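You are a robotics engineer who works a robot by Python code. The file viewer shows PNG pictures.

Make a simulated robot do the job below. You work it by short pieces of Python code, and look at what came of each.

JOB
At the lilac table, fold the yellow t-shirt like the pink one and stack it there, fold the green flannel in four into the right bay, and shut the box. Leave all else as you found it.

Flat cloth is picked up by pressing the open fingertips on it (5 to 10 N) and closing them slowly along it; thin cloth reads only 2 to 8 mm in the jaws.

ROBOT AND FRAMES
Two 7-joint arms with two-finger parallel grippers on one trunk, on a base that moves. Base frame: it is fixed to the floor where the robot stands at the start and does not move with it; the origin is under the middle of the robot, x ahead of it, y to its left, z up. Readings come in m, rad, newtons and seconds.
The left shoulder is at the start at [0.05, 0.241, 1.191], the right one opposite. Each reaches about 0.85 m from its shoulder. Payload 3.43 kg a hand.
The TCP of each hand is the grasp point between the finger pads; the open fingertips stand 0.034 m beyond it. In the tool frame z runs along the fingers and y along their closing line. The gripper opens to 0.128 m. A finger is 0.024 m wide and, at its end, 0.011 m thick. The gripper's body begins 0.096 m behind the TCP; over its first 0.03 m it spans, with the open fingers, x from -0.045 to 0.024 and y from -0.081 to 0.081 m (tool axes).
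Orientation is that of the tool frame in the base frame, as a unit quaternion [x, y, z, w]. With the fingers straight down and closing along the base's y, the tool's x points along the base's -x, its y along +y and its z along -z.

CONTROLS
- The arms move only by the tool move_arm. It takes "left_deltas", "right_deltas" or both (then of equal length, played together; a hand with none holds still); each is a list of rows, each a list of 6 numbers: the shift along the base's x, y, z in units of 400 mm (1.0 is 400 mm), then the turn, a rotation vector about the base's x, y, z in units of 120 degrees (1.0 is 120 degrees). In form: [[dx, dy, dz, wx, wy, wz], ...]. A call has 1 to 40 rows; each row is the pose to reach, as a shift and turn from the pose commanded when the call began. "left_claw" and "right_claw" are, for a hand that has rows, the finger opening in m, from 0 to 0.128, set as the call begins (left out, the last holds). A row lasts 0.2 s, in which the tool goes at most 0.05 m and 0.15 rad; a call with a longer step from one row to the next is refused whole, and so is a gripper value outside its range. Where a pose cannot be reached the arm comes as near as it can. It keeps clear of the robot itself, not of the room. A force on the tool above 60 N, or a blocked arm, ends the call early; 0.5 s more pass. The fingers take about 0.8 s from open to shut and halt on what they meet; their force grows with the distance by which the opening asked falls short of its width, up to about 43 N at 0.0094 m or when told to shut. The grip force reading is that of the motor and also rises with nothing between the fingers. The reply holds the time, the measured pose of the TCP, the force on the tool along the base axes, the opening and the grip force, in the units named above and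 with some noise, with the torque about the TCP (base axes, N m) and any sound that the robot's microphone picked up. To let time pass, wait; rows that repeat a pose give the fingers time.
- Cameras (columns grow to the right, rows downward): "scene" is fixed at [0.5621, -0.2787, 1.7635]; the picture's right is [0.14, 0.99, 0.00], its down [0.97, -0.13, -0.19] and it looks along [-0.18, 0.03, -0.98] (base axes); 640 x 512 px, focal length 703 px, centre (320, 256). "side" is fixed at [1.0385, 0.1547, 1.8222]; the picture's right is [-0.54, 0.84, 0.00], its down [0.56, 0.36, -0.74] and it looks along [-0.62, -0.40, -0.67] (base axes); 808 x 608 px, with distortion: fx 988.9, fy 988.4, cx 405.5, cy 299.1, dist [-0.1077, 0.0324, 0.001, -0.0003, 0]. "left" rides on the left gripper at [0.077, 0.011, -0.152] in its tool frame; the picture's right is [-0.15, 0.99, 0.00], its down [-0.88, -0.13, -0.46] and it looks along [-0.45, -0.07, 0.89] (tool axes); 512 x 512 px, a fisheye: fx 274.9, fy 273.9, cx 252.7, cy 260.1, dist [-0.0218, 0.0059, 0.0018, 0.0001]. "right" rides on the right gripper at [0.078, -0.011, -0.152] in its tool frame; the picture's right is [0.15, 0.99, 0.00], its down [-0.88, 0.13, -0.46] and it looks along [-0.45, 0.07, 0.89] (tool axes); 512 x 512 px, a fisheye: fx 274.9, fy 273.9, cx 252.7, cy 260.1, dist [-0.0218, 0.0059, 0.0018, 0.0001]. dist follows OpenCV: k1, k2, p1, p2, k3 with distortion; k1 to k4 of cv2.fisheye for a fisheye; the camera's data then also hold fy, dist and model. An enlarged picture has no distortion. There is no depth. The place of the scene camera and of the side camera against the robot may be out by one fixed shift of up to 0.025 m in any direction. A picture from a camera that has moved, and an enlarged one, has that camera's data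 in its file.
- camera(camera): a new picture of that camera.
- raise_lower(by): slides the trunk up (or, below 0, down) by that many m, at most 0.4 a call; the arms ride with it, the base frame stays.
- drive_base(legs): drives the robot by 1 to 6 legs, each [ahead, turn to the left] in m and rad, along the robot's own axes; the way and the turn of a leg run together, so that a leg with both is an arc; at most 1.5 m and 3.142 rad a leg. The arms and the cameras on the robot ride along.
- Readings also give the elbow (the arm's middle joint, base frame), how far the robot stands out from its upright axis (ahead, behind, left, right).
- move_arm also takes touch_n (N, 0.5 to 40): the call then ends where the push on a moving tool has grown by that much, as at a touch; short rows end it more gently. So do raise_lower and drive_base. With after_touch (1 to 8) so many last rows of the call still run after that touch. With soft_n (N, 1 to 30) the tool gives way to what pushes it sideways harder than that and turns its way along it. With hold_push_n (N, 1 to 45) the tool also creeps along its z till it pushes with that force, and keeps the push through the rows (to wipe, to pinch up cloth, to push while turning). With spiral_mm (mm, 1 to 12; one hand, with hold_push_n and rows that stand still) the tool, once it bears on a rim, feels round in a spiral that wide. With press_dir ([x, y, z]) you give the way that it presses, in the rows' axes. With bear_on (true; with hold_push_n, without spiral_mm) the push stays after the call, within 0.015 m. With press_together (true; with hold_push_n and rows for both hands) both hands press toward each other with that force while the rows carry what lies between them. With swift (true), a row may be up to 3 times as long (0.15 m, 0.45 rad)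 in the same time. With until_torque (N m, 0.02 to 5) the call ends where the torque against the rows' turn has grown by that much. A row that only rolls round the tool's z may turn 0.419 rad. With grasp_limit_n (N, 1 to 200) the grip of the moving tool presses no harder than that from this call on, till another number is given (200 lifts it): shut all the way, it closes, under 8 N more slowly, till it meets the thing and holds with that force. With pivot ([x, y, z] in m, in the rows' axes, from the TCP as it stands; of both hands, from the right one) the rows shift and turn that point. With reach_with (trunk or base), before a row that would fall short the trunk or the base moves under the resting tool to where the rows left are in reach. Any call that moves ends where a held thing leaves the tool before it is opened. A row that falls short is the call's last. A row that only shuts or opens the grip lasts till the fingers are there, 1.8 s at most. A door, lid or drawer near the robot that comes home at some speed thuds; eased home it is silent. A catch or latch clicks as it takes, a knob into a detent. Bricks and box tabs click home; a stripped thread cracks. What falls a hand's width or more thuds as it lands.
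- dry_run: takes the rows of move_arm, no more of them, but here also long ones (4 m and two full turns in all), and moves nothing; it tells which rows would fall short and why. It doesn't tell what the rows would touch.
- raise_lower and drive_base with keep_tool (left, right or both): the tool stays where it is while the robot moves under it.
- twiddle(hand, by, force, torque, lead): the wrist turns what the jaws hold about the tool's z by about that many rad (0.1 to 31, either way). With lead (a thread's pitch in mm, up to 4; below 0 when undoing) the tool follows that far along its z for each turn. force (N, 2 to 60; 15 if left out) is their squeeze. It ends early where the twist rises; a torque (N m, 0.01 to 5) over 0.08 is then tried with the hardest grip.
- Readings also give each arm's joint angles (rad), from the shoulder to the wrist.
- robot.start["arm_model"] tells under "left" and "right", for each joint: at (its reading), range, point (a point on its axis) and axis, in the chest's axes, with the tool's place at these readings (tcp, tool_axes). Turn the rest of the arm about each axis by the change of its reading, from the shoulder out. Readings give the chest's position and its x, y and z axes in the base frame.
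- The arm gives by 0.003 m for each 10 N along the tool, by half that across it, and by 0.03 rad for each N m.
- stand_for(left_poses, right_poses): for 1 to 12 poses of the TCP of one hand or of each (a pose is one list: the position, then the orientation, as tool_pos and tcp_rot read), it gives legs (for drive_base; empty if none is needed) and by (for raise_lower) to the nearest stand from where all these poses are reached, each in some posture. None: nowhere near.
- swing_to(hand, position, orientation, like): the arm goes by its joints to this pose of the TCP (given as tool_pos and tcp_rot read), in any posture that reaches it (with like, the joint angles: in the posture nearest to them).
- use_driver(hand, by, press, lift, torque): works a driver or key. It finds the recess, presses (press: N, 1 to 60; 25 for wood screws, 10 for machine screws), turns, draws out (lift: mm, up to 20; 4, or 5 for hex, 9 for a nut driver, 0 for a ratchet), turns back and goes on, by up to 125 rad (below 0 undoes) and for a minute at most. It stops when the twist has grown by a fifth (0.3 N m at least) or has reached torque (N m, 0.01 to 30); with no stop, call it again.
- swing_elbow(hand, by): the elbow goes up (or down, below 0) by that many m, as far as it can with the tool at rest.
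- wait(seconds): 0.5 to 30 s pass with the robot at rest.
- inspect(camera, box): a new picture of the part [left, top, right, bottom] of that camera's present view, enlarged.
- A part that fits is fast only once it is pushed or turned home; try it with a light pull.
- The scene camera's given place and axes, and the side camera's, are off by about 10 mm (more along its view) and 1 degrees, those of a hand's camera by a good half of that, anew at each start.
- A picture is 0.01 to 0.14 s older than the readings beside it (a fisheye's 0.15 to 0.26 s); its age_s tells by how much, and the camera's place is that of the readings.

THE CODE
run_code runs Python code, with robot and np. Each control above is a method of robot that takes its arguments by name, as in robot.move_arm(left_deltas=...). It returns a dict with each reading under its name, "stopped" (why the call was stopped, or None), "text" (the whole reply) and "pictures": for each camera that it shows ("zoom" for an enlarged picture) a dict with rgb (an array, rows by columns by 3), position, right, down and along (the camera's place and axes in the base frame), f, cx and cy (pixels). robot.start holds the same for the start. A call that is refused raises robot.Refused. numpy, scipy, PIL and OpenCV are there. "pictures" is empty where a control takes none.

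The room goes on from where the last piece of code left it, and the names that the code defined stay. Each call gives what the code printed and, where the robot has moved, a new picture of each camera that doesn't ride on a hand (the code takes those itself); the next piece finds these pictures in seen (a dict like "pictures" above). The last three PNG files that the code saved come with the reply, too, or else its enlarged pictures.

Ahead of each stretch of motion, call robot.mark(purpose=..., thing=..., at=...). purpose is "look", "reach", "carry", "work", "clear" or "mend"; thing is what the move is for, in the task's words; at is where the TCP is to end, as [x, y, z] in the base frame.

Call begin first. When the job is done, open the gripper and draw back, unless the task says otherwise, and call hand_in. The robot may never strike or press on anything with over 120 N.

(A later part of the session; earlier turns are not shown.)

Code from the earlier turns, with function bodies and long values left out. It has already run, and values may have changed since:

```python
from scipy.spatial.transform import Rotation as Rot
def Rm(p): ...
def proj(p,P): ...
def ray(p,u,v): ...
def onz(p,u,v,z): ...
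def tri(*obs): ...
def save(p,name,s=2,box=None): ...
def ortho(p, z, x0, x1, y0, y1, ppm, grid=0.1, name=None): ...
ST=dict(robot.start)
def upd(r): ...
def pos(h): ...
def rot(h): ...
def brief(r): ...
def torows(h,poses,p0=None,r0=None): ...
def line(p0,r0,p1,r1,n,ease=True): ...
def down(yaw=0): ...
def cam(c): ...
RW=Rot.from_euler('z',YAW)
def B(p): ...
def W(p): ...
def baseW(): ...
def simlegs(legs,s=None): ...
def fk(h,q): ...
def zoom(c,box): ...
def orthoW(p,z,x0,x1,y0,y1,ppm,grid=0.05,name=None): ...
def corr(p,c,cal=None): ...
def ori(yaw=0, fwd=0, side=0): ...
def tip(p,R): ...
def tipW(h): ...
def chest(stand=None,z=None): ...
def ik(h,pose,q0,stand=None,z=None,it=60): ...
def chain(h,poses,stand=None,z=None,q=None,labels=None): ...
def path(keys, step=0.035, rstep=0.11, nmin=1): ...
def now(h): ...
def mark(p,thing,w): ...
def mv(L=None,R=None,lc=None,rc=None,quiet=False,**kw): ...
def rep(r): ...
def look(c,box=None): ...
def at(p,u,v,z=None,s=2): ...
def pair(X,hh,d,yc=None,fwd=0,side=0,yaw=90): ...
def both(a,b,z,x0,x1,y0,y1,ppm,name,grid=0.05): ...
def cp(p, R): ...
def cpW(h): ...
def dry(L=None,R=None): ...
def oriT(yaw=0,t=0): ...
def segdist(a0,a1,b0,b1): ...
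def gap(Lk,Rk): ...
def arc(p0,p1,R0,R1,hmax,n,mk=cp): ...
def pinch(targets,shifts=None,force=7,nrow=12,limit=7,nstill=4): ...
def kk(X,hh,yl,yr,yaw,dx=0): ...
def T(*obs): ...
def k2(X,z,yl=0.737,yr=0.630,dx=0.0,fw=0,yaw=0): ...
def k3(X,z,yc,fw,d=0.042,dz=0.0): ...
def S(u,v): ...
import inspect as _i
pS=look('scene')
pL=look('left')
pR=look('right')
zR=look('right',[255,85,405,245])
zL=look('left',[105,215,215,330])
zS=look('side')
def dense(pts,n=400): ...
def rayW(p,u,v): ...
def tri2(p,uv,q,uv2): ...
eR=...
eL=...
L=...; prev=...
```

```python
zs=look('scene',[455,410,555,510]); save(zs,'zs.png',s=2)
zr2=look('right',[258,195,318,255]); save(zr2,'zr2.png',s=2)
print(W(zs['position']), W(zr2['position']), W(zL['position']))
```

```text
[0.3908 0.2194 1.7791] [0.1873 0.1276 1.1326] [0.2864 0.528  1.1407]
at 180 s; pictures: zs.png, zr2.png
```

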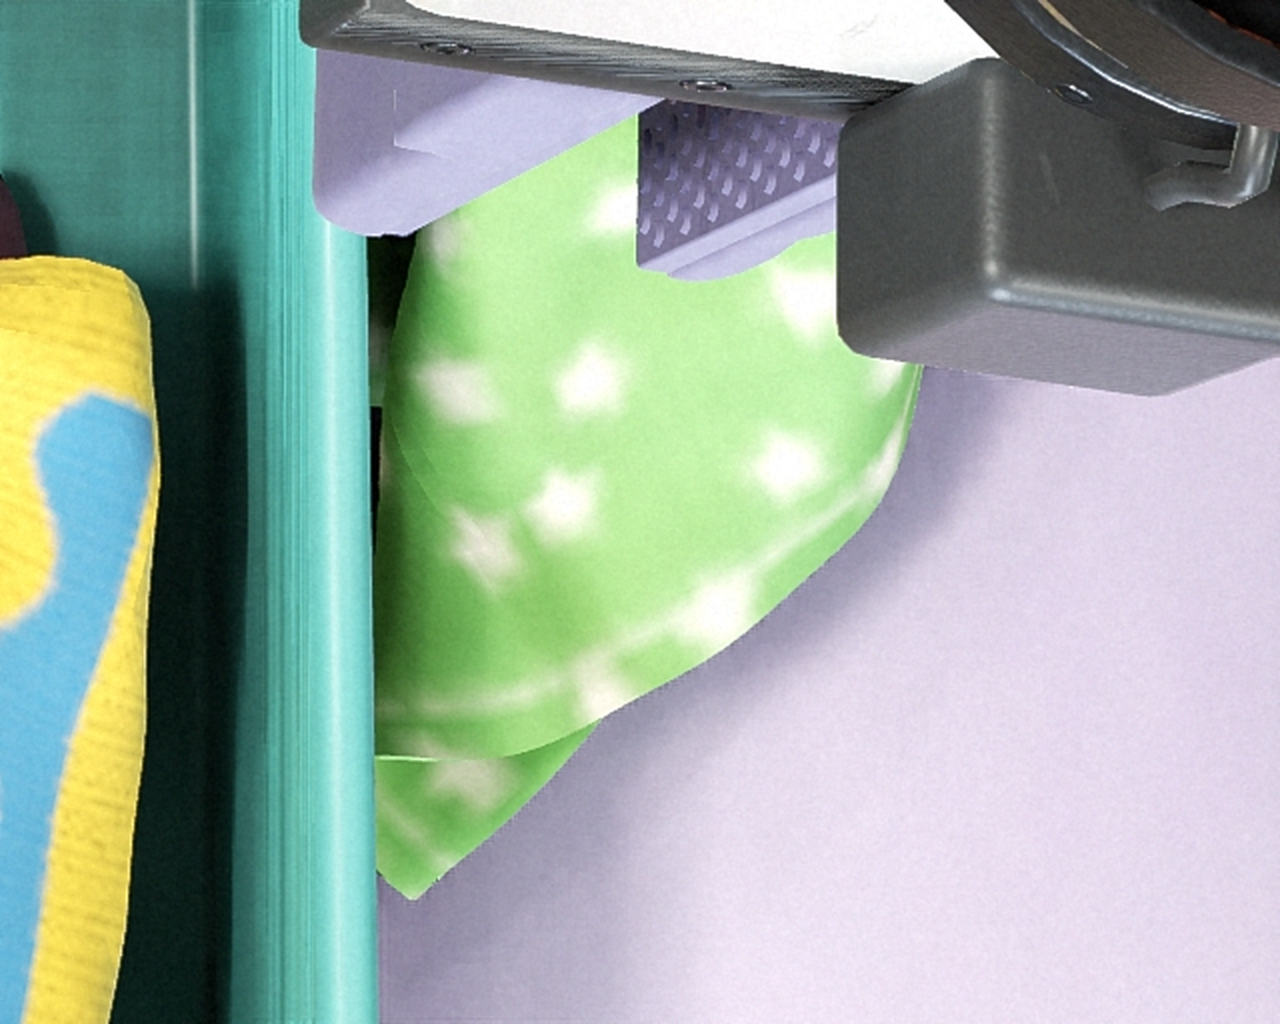

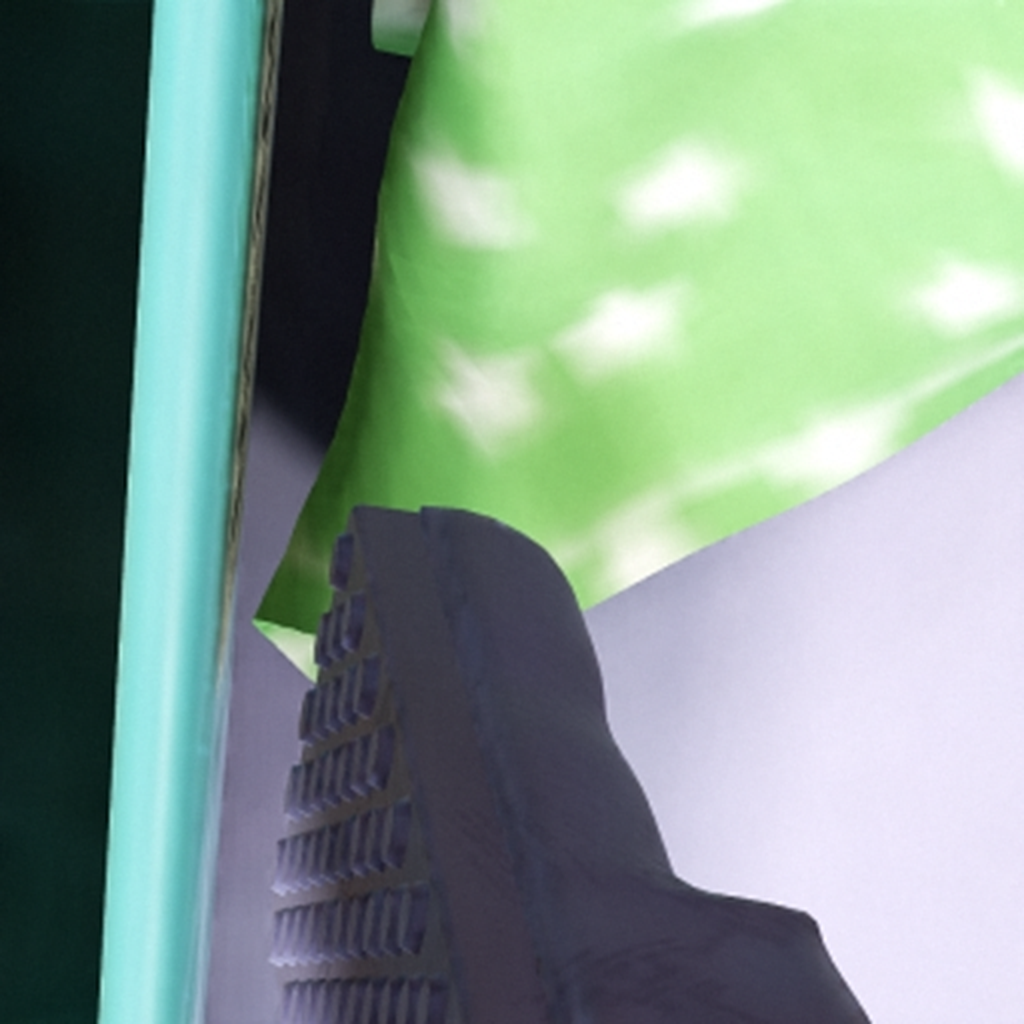

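```python
print(ST.keys() if isinstance(ST,dict) else type(ST))
r=robot.camera(camera='scene'); print(r['text'][:3000])
print(T((zs,415,898),(zR,135,980)), [at(zs,415,898,z) for z in (0.797,0.805,0.815)])
for uv in [(378,872),(600,720),(500,758),(378,757),(500,820)]: print(uv,at(zs,*uv,0.80),at(zs,*uv,0.835))
print(at(zR,778,342,0.80),at(zR,690,292,0.80),at(zR,600,255,0.805),at(zR,715,440,0.803))
import dis
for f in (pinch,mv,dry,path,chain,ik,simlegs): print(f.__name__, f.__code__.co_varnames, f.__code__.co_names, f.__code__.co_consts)
```

```text
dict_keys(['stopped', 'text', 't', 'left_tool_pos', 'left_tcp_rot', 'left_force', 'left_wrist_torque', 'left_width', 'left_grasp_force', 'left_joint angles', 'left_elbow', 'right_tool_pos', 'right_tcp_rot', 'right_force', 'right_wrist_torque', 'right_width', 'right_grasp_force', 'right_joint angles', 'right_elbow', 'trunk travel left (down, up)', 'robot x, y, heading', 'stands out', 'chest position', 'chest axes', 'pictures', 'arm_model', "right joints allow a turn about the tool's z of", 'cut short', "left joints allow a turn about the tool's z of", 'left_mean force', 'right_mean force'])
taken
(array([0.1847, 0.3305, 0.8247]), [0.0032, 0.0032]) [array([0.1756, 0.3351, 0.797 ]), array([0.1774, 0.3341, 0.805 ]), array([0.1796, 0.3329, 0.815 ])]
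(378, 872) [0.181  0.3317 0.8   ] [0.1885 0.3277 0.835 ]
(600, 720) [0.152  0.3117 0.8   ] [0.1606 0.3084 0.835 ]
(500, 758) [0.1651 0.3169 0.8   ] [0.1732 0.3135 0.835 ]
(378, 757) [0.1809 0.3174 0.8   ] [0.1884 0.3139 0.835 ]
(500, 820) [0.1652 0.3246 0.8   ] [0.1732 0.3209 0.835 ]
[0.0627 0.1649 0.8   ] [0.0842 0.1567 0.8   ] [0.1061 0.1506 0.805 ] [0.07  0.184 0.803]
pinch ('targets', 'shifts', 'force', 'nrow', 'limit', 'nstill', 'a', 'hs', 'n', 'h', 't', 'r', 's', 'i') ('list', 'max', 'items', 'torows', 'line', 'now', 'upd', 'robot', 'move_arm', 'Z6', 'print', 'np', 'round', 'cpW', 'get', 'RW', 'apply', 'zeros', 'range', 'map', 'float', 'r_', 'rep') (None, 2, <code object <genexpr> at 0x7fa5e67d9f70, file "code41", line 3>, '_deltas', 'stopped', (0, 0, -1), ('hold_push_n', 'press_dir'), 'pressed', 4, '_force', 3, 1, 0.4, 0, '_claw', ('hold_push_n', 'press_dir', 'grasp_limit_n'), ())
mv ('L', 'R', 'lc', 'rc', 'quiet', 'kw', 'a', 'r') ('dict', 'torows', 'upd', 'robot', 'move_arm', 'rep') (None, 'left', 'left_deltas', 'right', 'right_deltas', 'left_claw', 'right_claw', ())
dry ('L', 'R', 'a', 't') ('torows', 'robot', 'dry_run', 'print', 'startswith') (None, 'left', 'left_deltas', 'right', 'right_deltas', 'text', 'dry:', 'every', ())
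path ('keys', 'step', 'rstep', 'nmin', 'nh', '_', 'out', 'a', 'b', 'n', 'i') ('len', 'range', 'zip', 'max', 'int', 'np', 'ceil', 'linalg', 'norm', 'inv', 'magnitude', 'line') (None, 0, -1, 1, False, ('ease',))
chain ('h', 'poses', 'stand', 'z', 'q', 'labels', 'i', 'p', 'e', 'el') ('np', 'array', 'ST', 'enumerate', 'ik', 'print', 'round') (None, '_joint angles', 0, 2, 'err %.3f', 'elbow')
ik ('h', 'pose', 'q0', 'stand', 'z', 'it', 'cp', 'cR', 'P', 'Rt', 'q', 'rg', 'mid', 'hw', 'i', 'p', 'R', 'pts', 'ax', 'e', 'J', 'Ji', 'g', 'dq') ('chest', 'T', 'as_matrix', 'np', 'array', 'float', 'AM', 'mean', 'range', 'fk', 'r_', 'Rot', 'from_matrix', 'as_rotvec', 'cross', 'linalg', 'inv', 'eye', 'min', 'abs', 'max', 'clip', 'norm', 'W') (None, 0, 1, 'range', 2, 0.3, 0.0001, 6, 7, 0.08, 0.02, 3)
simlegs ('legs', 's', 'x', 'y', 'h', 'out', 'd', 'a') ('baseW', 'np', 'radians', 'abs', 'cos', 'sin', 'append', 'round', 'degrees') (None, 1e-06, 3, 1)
at 180 s; pictures: none, as the robot has not moved
```

```python
print(ST['text'][:2500])
print(ST['stands out'], ST['trunk travel left (down, up)'])
print(T((zs,415,898),(zL,555,150)))
tD=cp([0.172,0.322,0.80],ori(0,15,0)); tA=cp([0.085,0.172,0.80],oriT(67,15))
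print('fingers dir A',np.round(RW.inv().apply(tA[1].apply([0,0,1])),2))
for st in [None,(-0.168,0.406,-12),(-0.168,0.406,-20),(-0.168,0.406,-28)]:
    print(st); chain('left',[tD],stand=st); chain('right',[tA],stand=st)
```

```text
t: 179.8
left_tool_pos: [0.7827, -0.2163, 1.0029]
left_tcp_rot: [0.993, -0.038, -0.111, 0.024]
left_force: [0.7, -2.2, 1.8]
left_wrist_torque: [0.38, 0.08, -0.27]
left_width: 0.0238
left_grasp_force: 0.0
left_joint angles: [1.663, 0.447, -1.546, 1.703, 1.642, -1.398, -0.166]
left_elbow: [1.131, -0.16, 1.215]
right_tool_pos: [0.613, -0.083, 1.0029]
right_tcp_rot: [0.133, 0.984, -0.055, 0.104]
right_force: [-0.2, 0.0, -0.1]
right_wrist_torque: [0.08, -0.16, 0.06]
right_width: 0.0242
right_grasp_force: 0.1
right_joint angles: [1.464, 0.981, -1.288, 2.22, 1.627, -1.525, -0.286]
right_elbow: [0.328, 0.121, 1.174]
left joints allow a turn about the tool's z of: [2.793, -3.142]
right joints allow a turn about the tool's z of: [3.142, -2.618]
trunk travel left (down, up): [-0.361, 0.04]
robot x, y, heading: [0.8526, 0.2445, -1.791]
stands out: [0.53, 0.28, 0.41, 0.55]
chest position: [0.8562, 0.2467, 1.1883]
chest axes: [[-0.2172, -0.9761, -0.0001], [0.9761, -0.2172, 0.0], [0.0, 0.0, 1.0]]
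[0.53, 0.28, 0.41, 0.55] [-0.361, 0.04]
(array([0.1796, 0.3324, 0.8219]), [0.0015, 0.0015])
fingers dir A [ 0.1   0.24 -0.97]
None
l 0 [ 1.35 -0.02 -1.79  1.78  1.06 -1.5   1.93] err 0.000 elbow [0.19 0.61 1.12]
r 0 [ 0.94  1.37 -1.5   2.48  1.06 -1.08 -0.05] err 0.000 elbow [-0.08 -0.14  1.14]
(-0.168, 0.406, -12)
l 0 [ 1.36  0.14 -1.81  1.93  1.05 -1.52  2.07] err 0.000 elbow [0.23 0.59 1.12]
r 0 [ 1.02  1.12 -1.51  2.37  1.12 -1.18 -0.11] err 0.000 elbow [-0.1  -0.13  1.11]
(-0.168, 0.406, -20)
l 0 [ 1.35  0.28 -1.81  2.04  1.03 -1.55  2.18] err 0.000 elbow [0.26 0.58 1.12]
r 0 [ 1.08  0.93 -1.52  2.26  1.18 -1.23 -0.19] err 0.000 elbow [-0.12 -0.12  1.1 ]
(-0.168, 0.406, -28)
l 0 [ 1.33  0.42 -1.8   2.15  1.   -1.59  2.28] err 0.000 elbow [0.29 0.56 1.12]
r 0 [ 1.13  0.75 -1.54  2.14  1.23 -1.26 -0.27] err 0.000 elbow [-0.14 -0.11  1.09]
at 180 s; pictures: none, as the robot has not moved
```

```python
zl2=look('left',[135,222,185,272]); save(zl2,'zl2.png',s=2)
print(T((zs,470,782),(zL,545,232)))
print(T((zs,715,610),(zL,400,362)), T((zs,600,688),(zL,467,325)), T((zs,785,465),(zL,378,463)),T((zs,562,503),(zL,528,425)),T((zs,590,380),(zL,532,506)))
print(T((zR,305,908),(zL,400,362)), T((zR,372,798),(zL,378,463)),T((zR,237,865),(zL,528,425)))
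print([ (j['range']) for j in robot.start['arm_model']['left']['joints']] if 'joints' in robot.start['arm_model']['left'] else robot.start['arm_model']['left'])
```

```text
(array([0.1738, 0.3177, 0.8245]), [0.0007, 0.0007])
(array([0.1436, 0.2953, 0.8291]), [0.0008, 0.0008]) (array([0.159 , 0.305 , 0.8327]), [0.0009, 0.0009]) (array([0.1358, 0.2769, 0.8345]), [0.0009, 0.0009]) (array([0.1638, 0.2826, 0.8338]), [0.0008, 0.0008]) (array([0.1613, 0.2672, 0.8383]), [0.0007, 0.0007])
(array([0.144 , 0.2968, 0.831 ]), [0.0002, 0.0002]) (array([0.1305, 0.2677, 0.8232]), [0.0012, 0.0012]) (array([0.1639, 0.2837, 0.8352]), [0.0004, 0.0004])
{'at': [2.27399, 0.0185, -1.61844, 1.33448, 2.26474, -1.69978, 1.34565], 'range': [[-1.15192, 2.96706], [-0.40143, 2.56563], [-2.56563, 2.56563], [0.03491, 2.51327], [-2.86234, 2.86234], [-2.00713, 2.00713], [-3.00197, 3.00197]], 'point': [[0.05, 0.1767, 0.0], [0.05, 0.2411, 0.0], [0.1209, 0.2429, 0.0601], [0.2873, 0.2269, 0.2], [0.3233, 0.1391, 0.2249], [0.3686, -0.058, 0.251], [0.3686, -0.058, 0.196]], 'axis': [[0.0, -1.0, 0.0], [-0.6467, 0.0, 0.7627], [-0.7626, -0.0185, -0.6466], [0.6453, 0.0476, -0.7625], [-0.2221, 0.9666, -0.1277], [-0.9746, -0.224, 0.0], [0.0002, -0.0009, 1.0]], 'slides': [False, False, False, False, False, False, False], 'tcp': [0.3685, -0.0578, 0.015], 'tool_axes': [[-1.0, -0.0007, 0.0002], [-0.0007, 1.0, 0.0009], [-0.0002, 0.0009, -1.0]]}
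at 180 s; pictures: zl2.png
```

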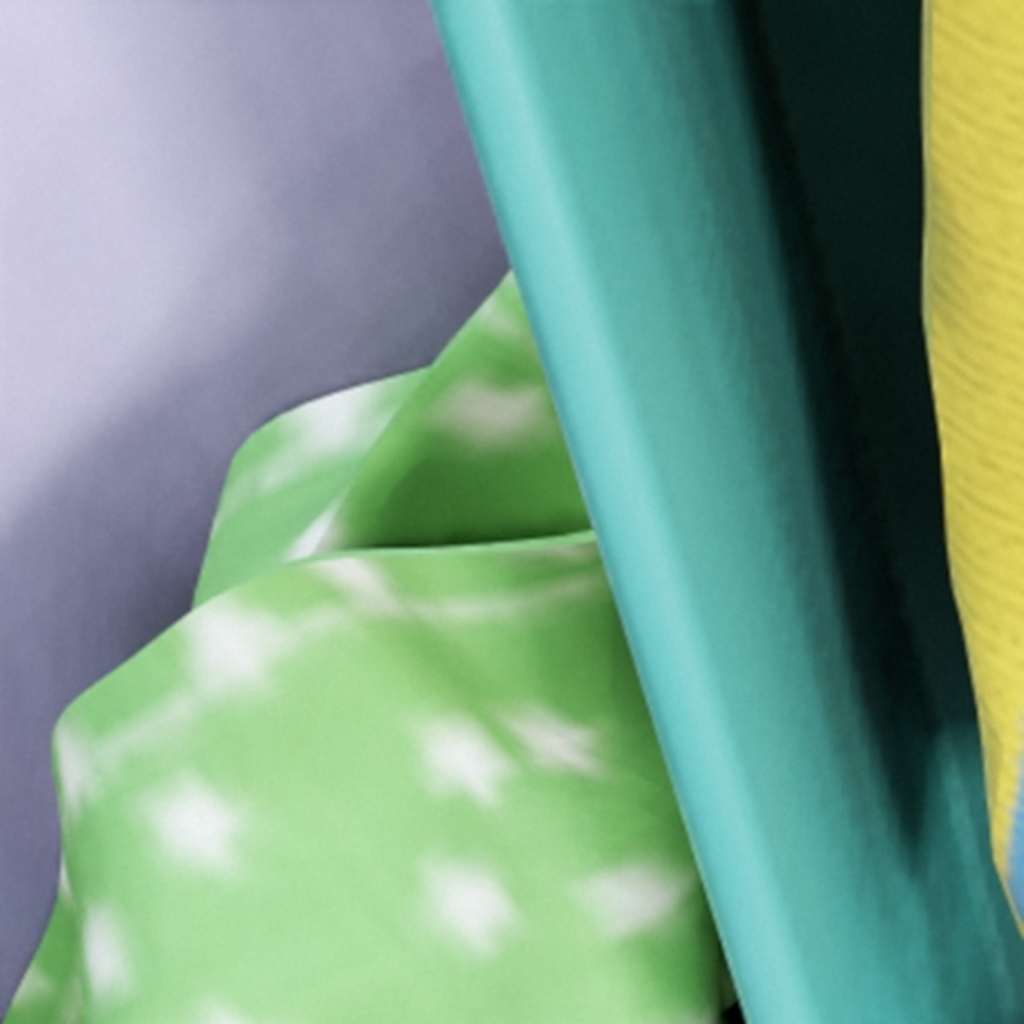

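```python
def turned(pose,deg):
    b=baseW(); c=B([b[0],b[1],0]); Rz=Rot.from_euler('z',deg,degrees=True)
    return (c+Rz.apply(pose[0]-c), Rz*pose[1])
TURN=22.5
stN=(-0.168,0.406,20)
Lready=tip([0.16,0.70,0.97],ori(-90,0,-60)); Rhang=tip([0.14,0.50,1.22],ori(95,0,30))
chain('left',[tip([0.2,0.6,0.97],ori(-90,0,-35)),Lready,tip([0.14,0.54,0.92],ori(-90,0,-65))],stand=stN)
chain('right',[tip([0.14,0.45,1.0],ori(95,0,20)),Rhang],stand=stN)
RA=oriT(113,20); print('fingers',np.round(RW.inv().apply(RA.apply([0,0,1])),2),'closing',np.round(RW.inv().apply(RA.apply([0,1,0])),2))
PA=np.array([0.063,0.165])+0.024*np.array([0.918,0.397]); print(PA)
fd=RW.inv().apply(RA.apply([0,0,1]))
pre=cp(np.r_[PA,0.806]-0.045*fd,RA)
Lk,Rk=path([(now('left'),now('right')),(turned(Lready,-TURN),pre)],step=0.02,rstep=0.09)
n=len(Lk); print(n)
Lk=line(*now('left'),*turned(Lready,-TURN),14); Rk=line(*now('right'),*pre,14)
for a,b in zip(Lk,Rk): print(np.round(W(a[0]+a[1].apply([0,0,0.034])),3),np.round(W(b[0]+b[1].apply([0,0,0.034])),3))
print(gap(Lk,Rk)); dry(Lk,Rk)
```

```text
l 0 [ 1.4   0.76 -1.34  1.77  1.96 -1.34 -0.95] err 0.000 elbow [-0.05  0.92  1.15]
l 1 [ 0.99  1.   -1.    1.52  2.31 -1.52 -1.49] err 0.000 elbow [-0.14  0.94  1.1 ]
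l 2 [ 0.71  0.83 -0.97  1.84  2.1  -1.16 -1.31] err 0.000 elbow [-0.13  0.91  1.03]
r 0 [ 1.63  0.79 -1.35  2.43  1.65 -1.39  0.36] err 0.000 elbow [0.25 0.08 1.21]
r 1 [ 2.05  0.64 -1.12  2.01  2.1  -1.51  0.28] err 0.000 elbow [0.23 0.11 1.32]
fingers [-0.13  0.31 -0.94] closing [-0.92 -0.39  0.  ]
[0.085  0.1745]
11
[0.299 0.416 0.969] [0.195 0.232 0.965]
[0.296 0.423 0.969] [0.189 0.228 0.958]
[0.293 0.433 0.968] [0.181 0.224 0.95 ]
[0.289 0.443 0.968] [0.173 0.219 0.941]
[0.285 0.454 0.968] [0.163 0.214 0.932]
[0.28  0.466 0.967] [0.154 0.209 0.921]
[0.275 0.479 0.967] [0.144 0.203 0.911]
[0.27  0.491 0.968] [0.133 0.197 0.901]
[0.266 0.504 0.968] [0.124 0.192 0.89 ]
[0.261 0.516 0.968] [0.114 0.187 0.881]
[0.257 0.527 0.969] [0.106 0.182 0.872]
[0.253 0.537 0.969] [0.098 0.177 0.864]
[0.25  0.546 0.97 ] [0.092 0.174 0.857]
[0.248 0.552 0.97 ] [0.087 0.171 0.852]
[np.float64(0.226), np.float64(0.239), np.float64(0.255), np.float64(0.274), np.float64(0.294), np.float64(0.315), np.float64(0.337), np.float64(0.359), np.float64(0.381), np.float64(0.402), np.float64(0.421), np.float64(0.438), np.float64(0.452), np.float64(0.463)]
dry: every row is in reach
at 180 s; pictures: scene, side
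```

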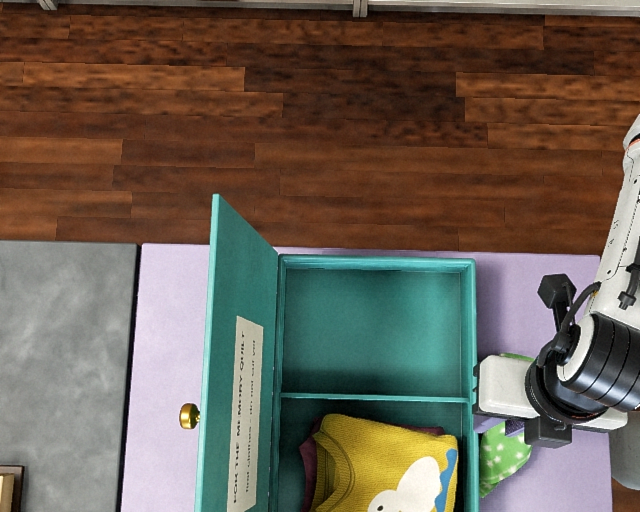

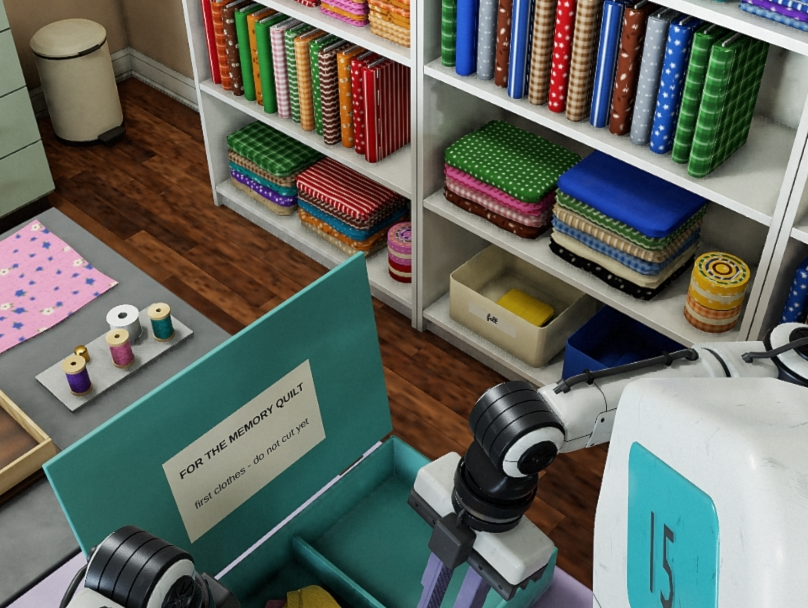

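```python
mark('reach','green flannel',[PA[0],PA[1],0.805])
mv(Lk,Rk,lc=0.05,rc=0.030)
a=look('right',[170,130,340,300]); save(a,'a.png')
orthoW(a,0.80,0.03,0.2,0.1,0.27,5000,0.02,'o.png')
print(cpW('right'))
```

```text
t 183.1 stopped None base [-0.168  0.406 -2.617] chest z 1.1897
   left tip [0.2473 0.5525 0.9696] F [0.4 1.1 0.5] w 0.0495 g 0.0 q [ 1.13  1.02 -1.22  1.52  2.39 -1.46 -1.55]
   right tip [0.0865 0.1711 0.852 ] F [0.5 1.  1. ] w 0.03 g 0.0 q [ 1.11  1.38 -1.41  2.33  1.62 -1.25 -1.12]
   * left joints allow a turn about the tool's z of [1.571, -4.887]
   * right joints allow a turn about the tool's z of [4.014, -1.745]
[0.0909 0.1607 0.8479]
at 183 s; pictures: scene, side, a.png, o.png
```

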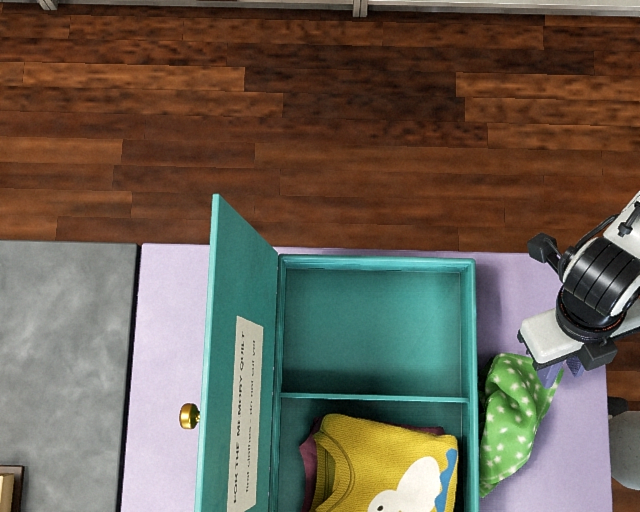

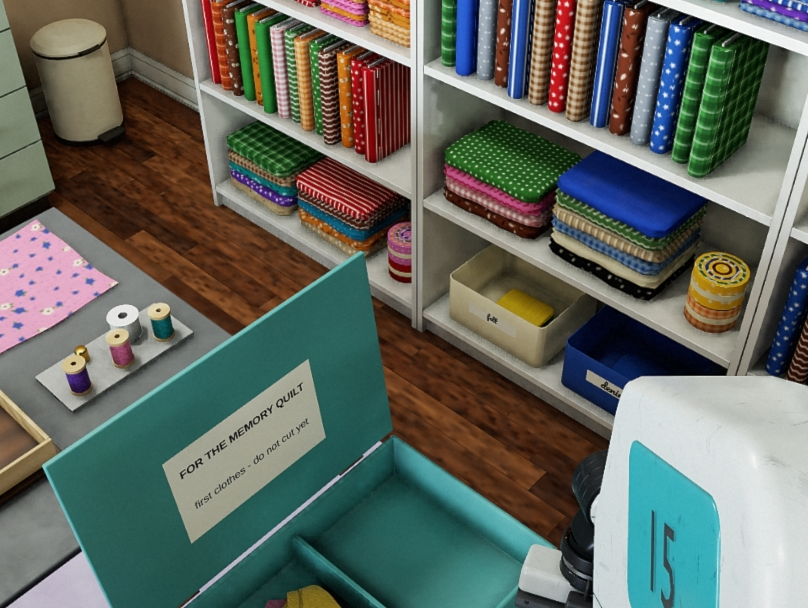

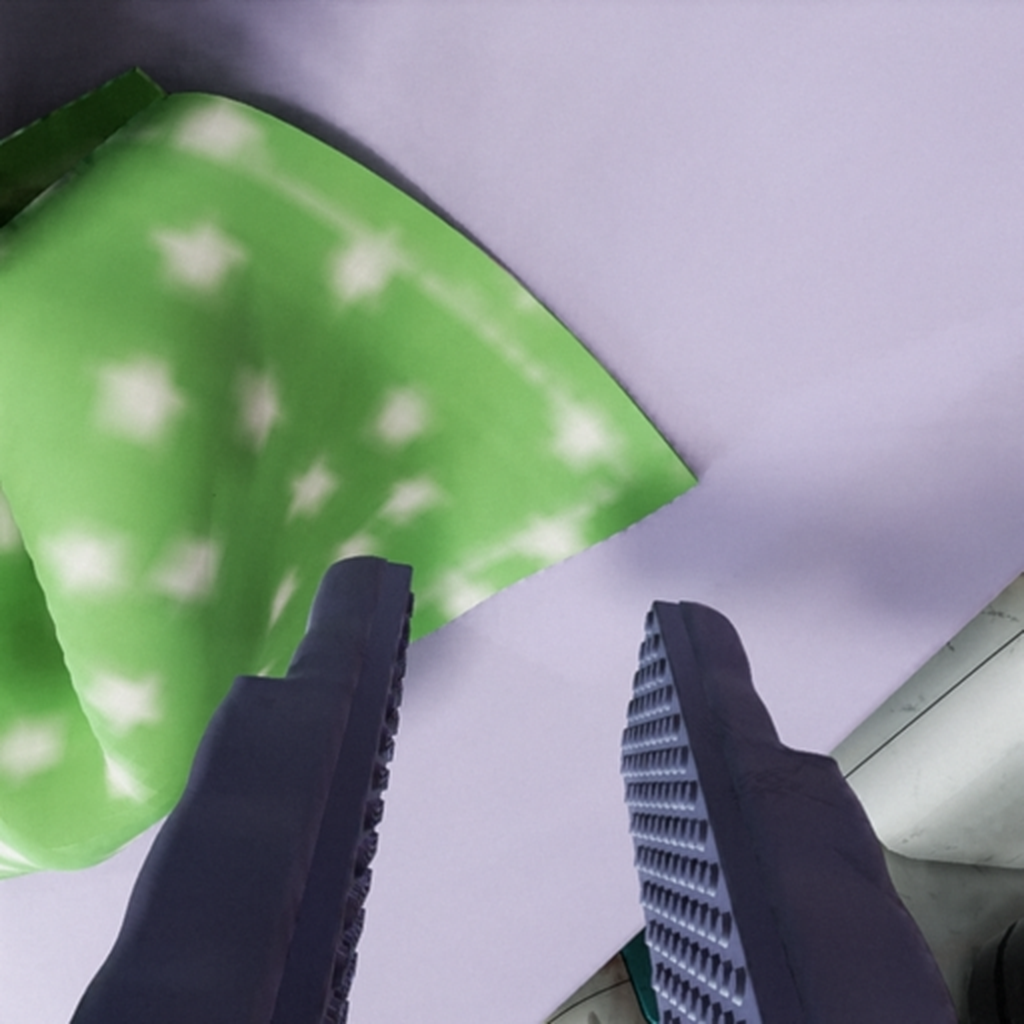

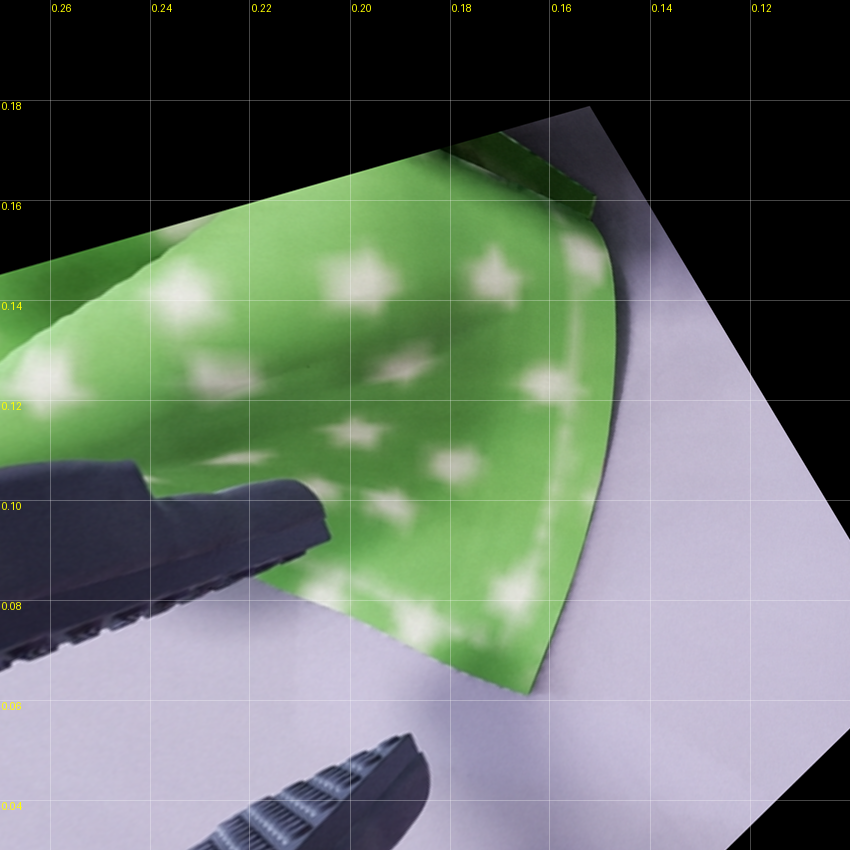

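```python
pinch({'right':cp([0.083,0.170,0.806],RA)},force=7,nrow=10,limit=7,nstill=4)
a=look('right',[170,150,340,320]); save(a,'a.png')
```

```text
pressed None {'right': (array([0.0833, 0.1706, 0.8013]), [-2.1, 2.0, 10.5])}
t 189.8 stopped None base [-0.168  0.406 -2.617] chest z 1.1897
   left tip [0.2471 0.5527 0.9698] F [0.1 1.1 1. ] w 0.0495 g 0.1 q [ 1.13  1.02 -1.22  1.52  2.39 -1.46 -1.54]
   right tip [0.0792 0.181  0.8057] F [-0.6 -0.7  6.2] w 0.0 g 25.9 q [ 1.    1.32 -1.47  2.29  1.48 -1.16 -1.12]
   * left_mean force [1.02, -0.19, 0.97]
   * right_mean force [-0.36, 0.64, 6.72]
   * right joints allow a turn about the tool's z of [4.014, -1.745]
{'right': array([0.0837, 0.1706, 0.8015])}
at 190 s; pictures: scene, side, a.png
```

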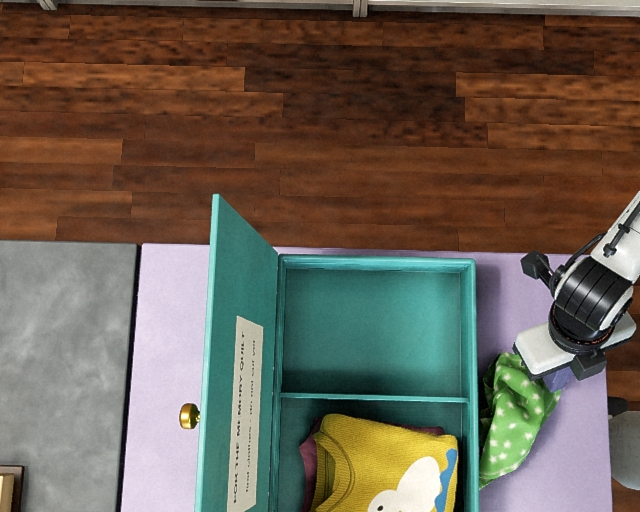

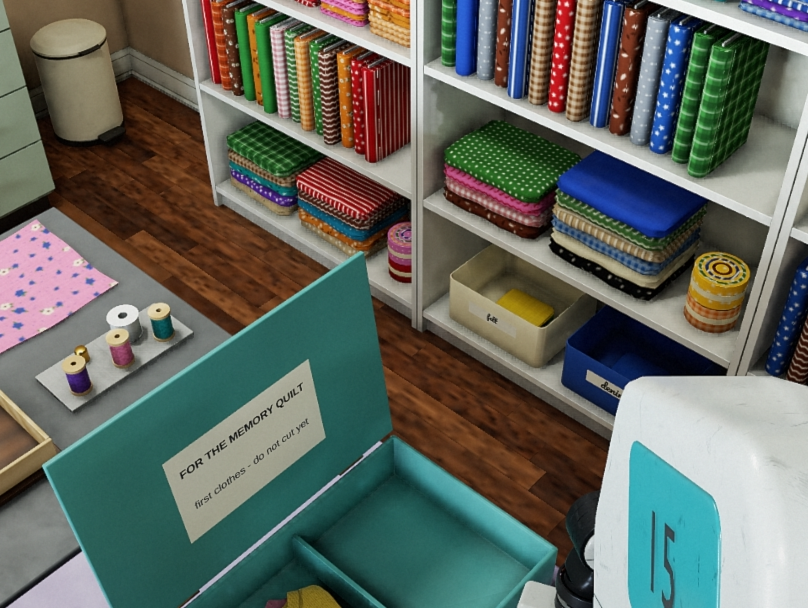

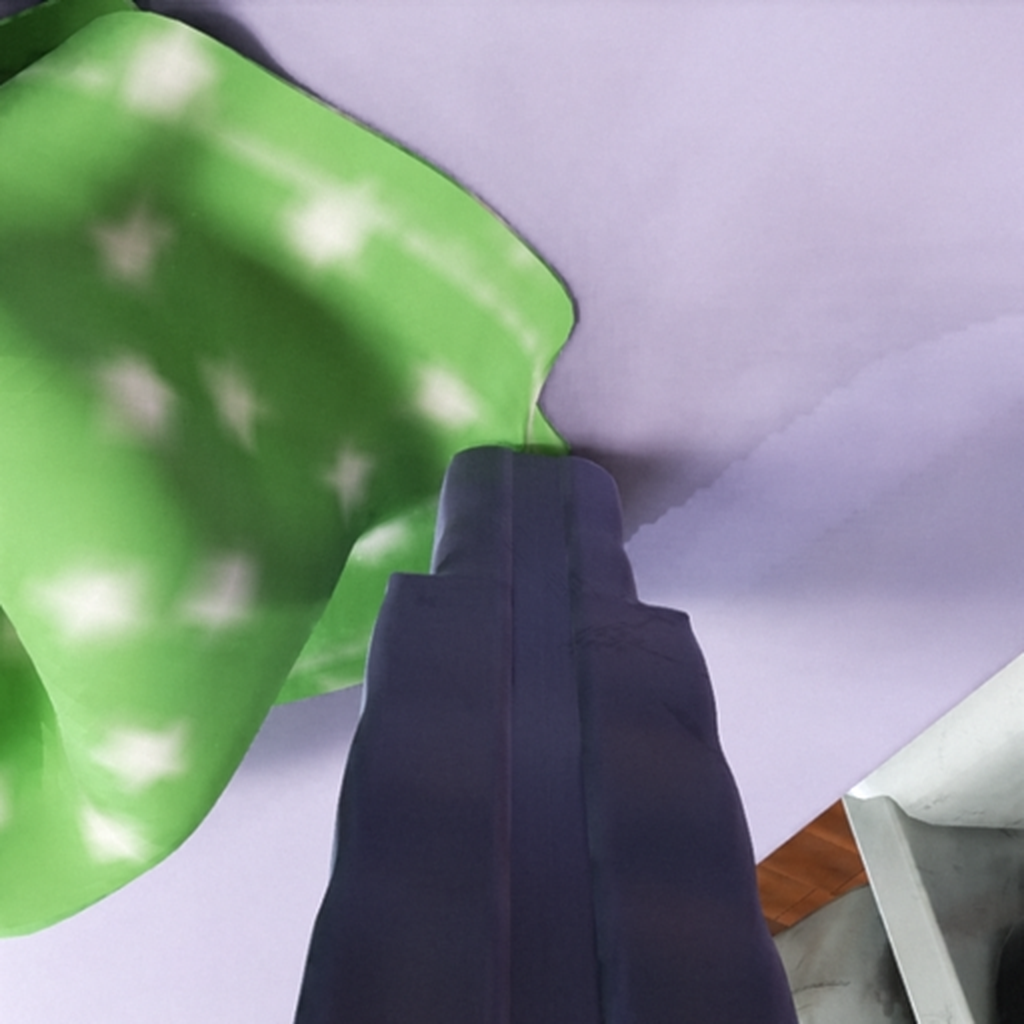

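```python
a=look('right',[230,195,300,265]); save(a,'a.png')
b=look('scene',[500,340,600,430]); save(b,'b.png')
c=look('left'); save(c,'c.png')
print(ST['right_width'],ST['right_grasp_force'])
```

```text
0.0 25.9
at 190 s; pictures: a.png, b.png, c.png
```

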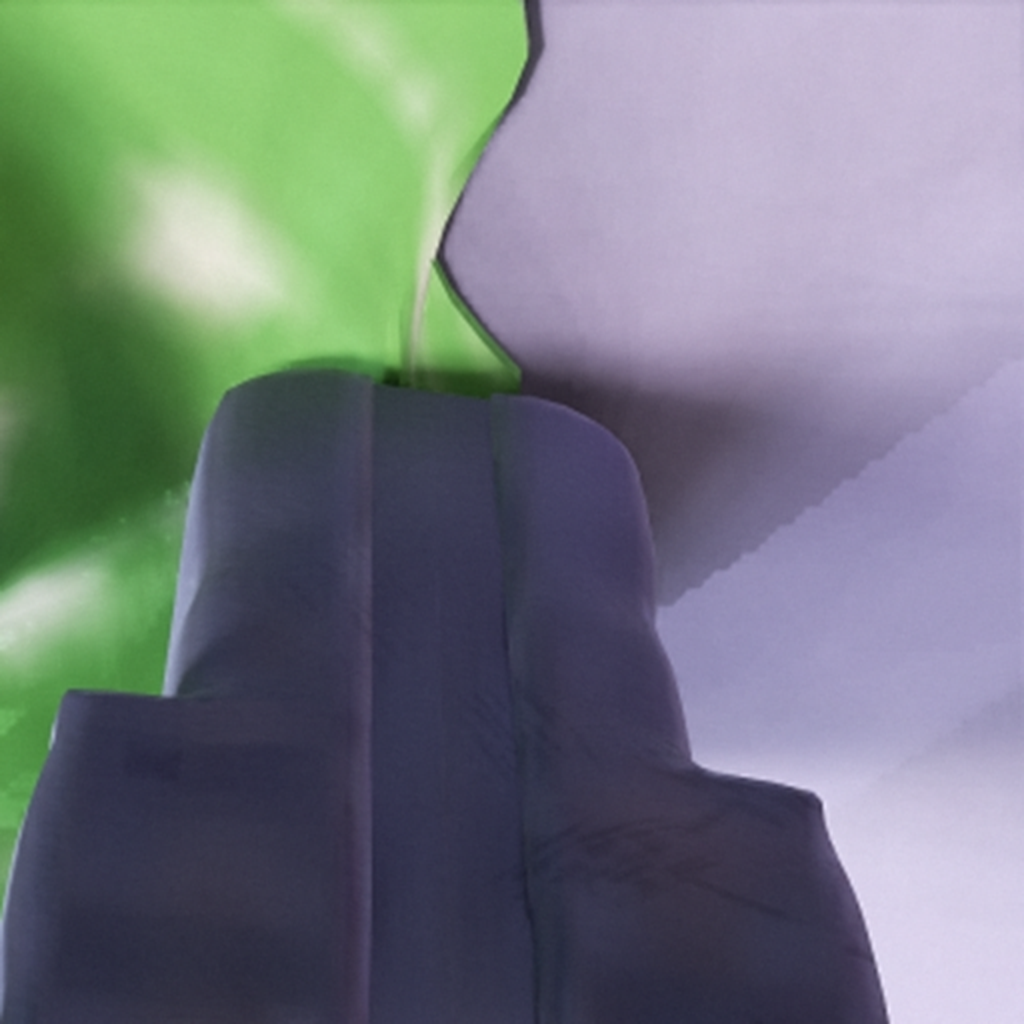

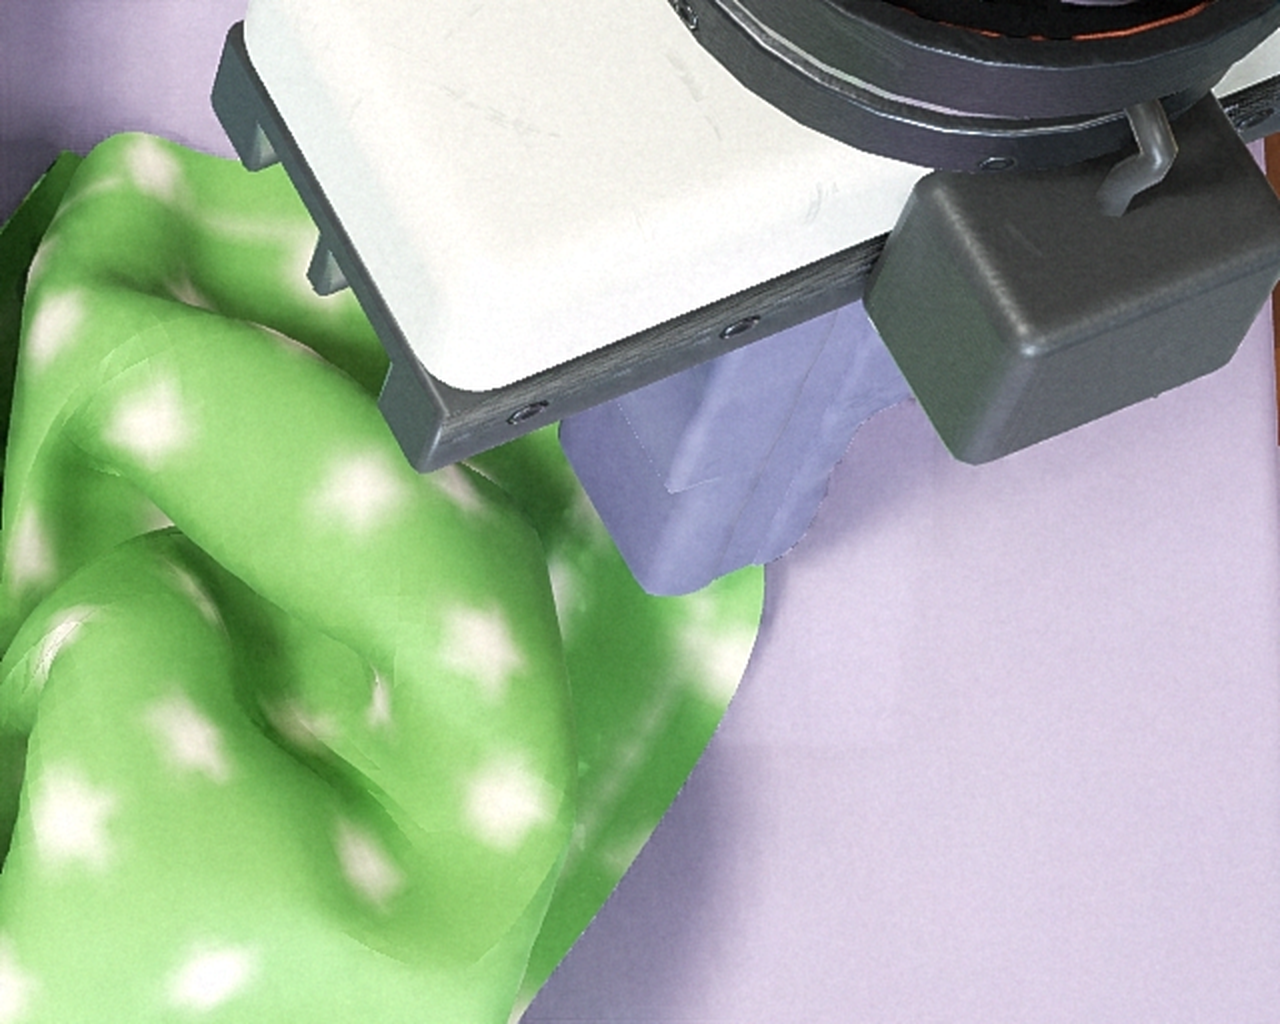

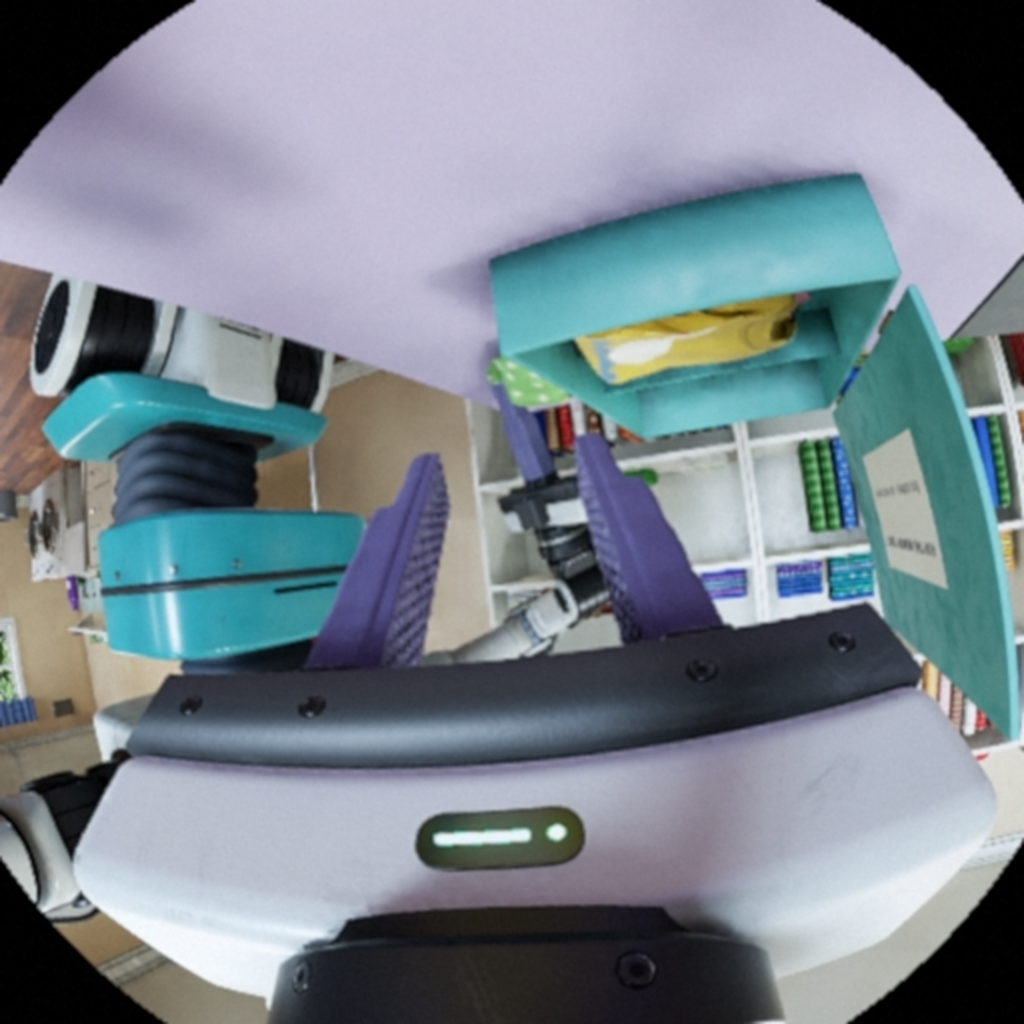

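```python
mark('carry','green flannel',[0.15,0.378,1.22])
Rk=line(*now('right'),*cp([0.086,0.176,0.845],RA),4)
mv(None,Rk,rc=0.0,grasp_limit_n=25)
a=look('right',[170,150,340,320]); save(a,'a.png')
```

```text
t 191.0 stopped None base [-0.168  0.406 -2.617] chest z 1.1897
   left tip [0.2472 0.5527 0.9698] F [0.5 0.8 0.9] w 0.0495 g 0.0 q [ 1.13  1.02 -1.22  1.52  2.39 -1.46 -1.54]
   right tip [0.0815 0.1854 0.847 ] F [-0.8  0.5 -2.4] w 0.0 g 26.0 q [ 1.07  1.34 -1.4   2.35  1.57 -1.24 -1.07]
   * right joints allow a turn about the tool's z of [4.014, -1.92]
at 191 s; pictures: scene, side, a.png
```

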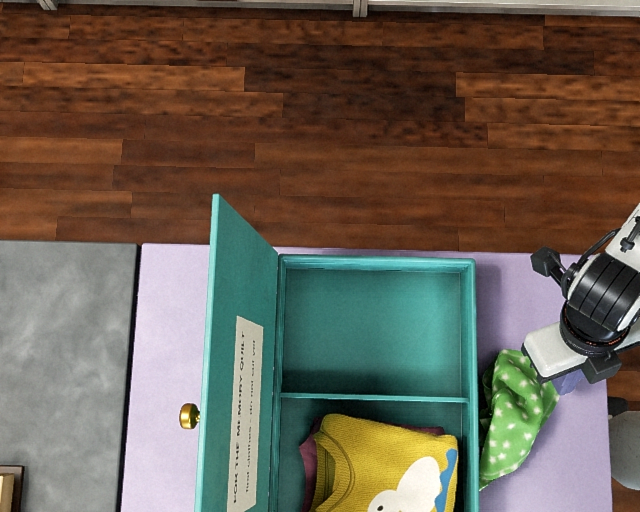

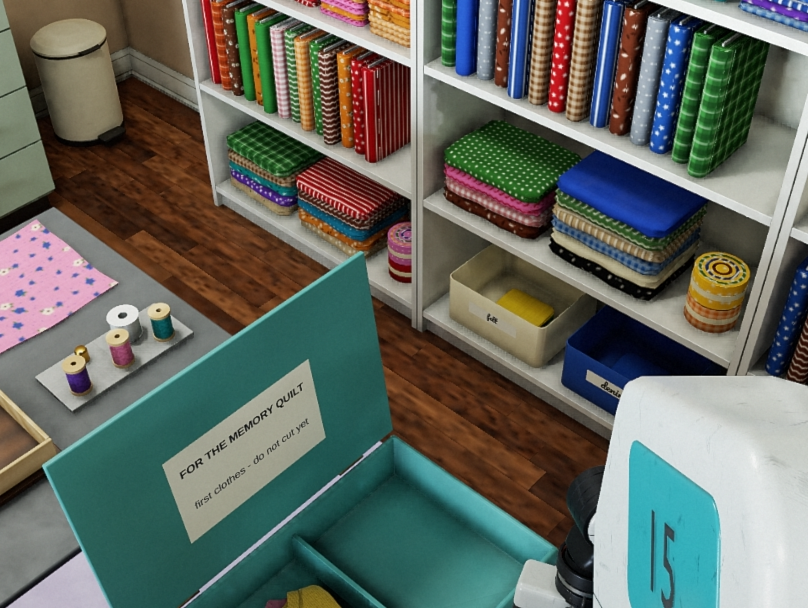

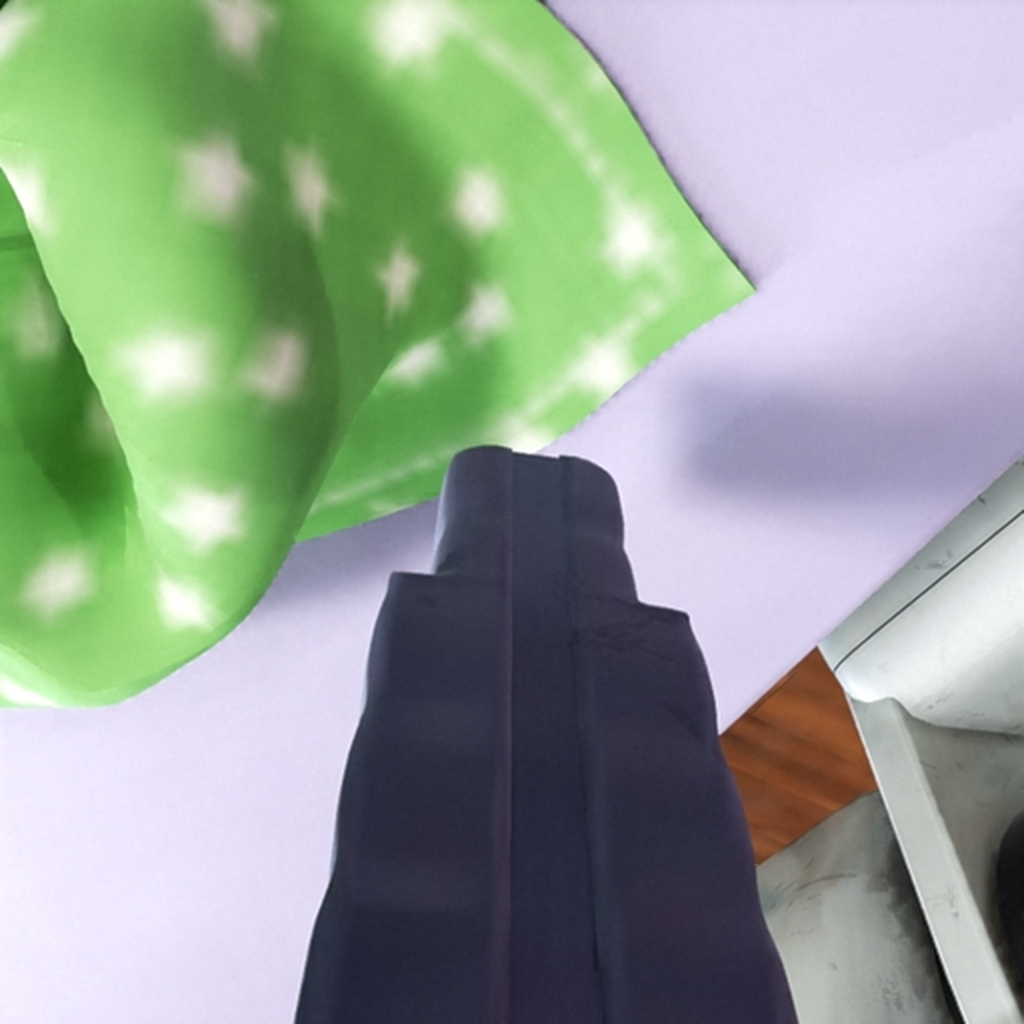

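```python
a=look('right',[150,90,330,270]); save(a,'a.png')
orthoW(a,0.80,0.03,0.2,0.1,0.27,5000,0.02,'o.png')
b=look('scene',[470,335,570,425]); save(b,'b.png')
```

```text
at 191 s; pictures: a.png, o.png, b.png
```

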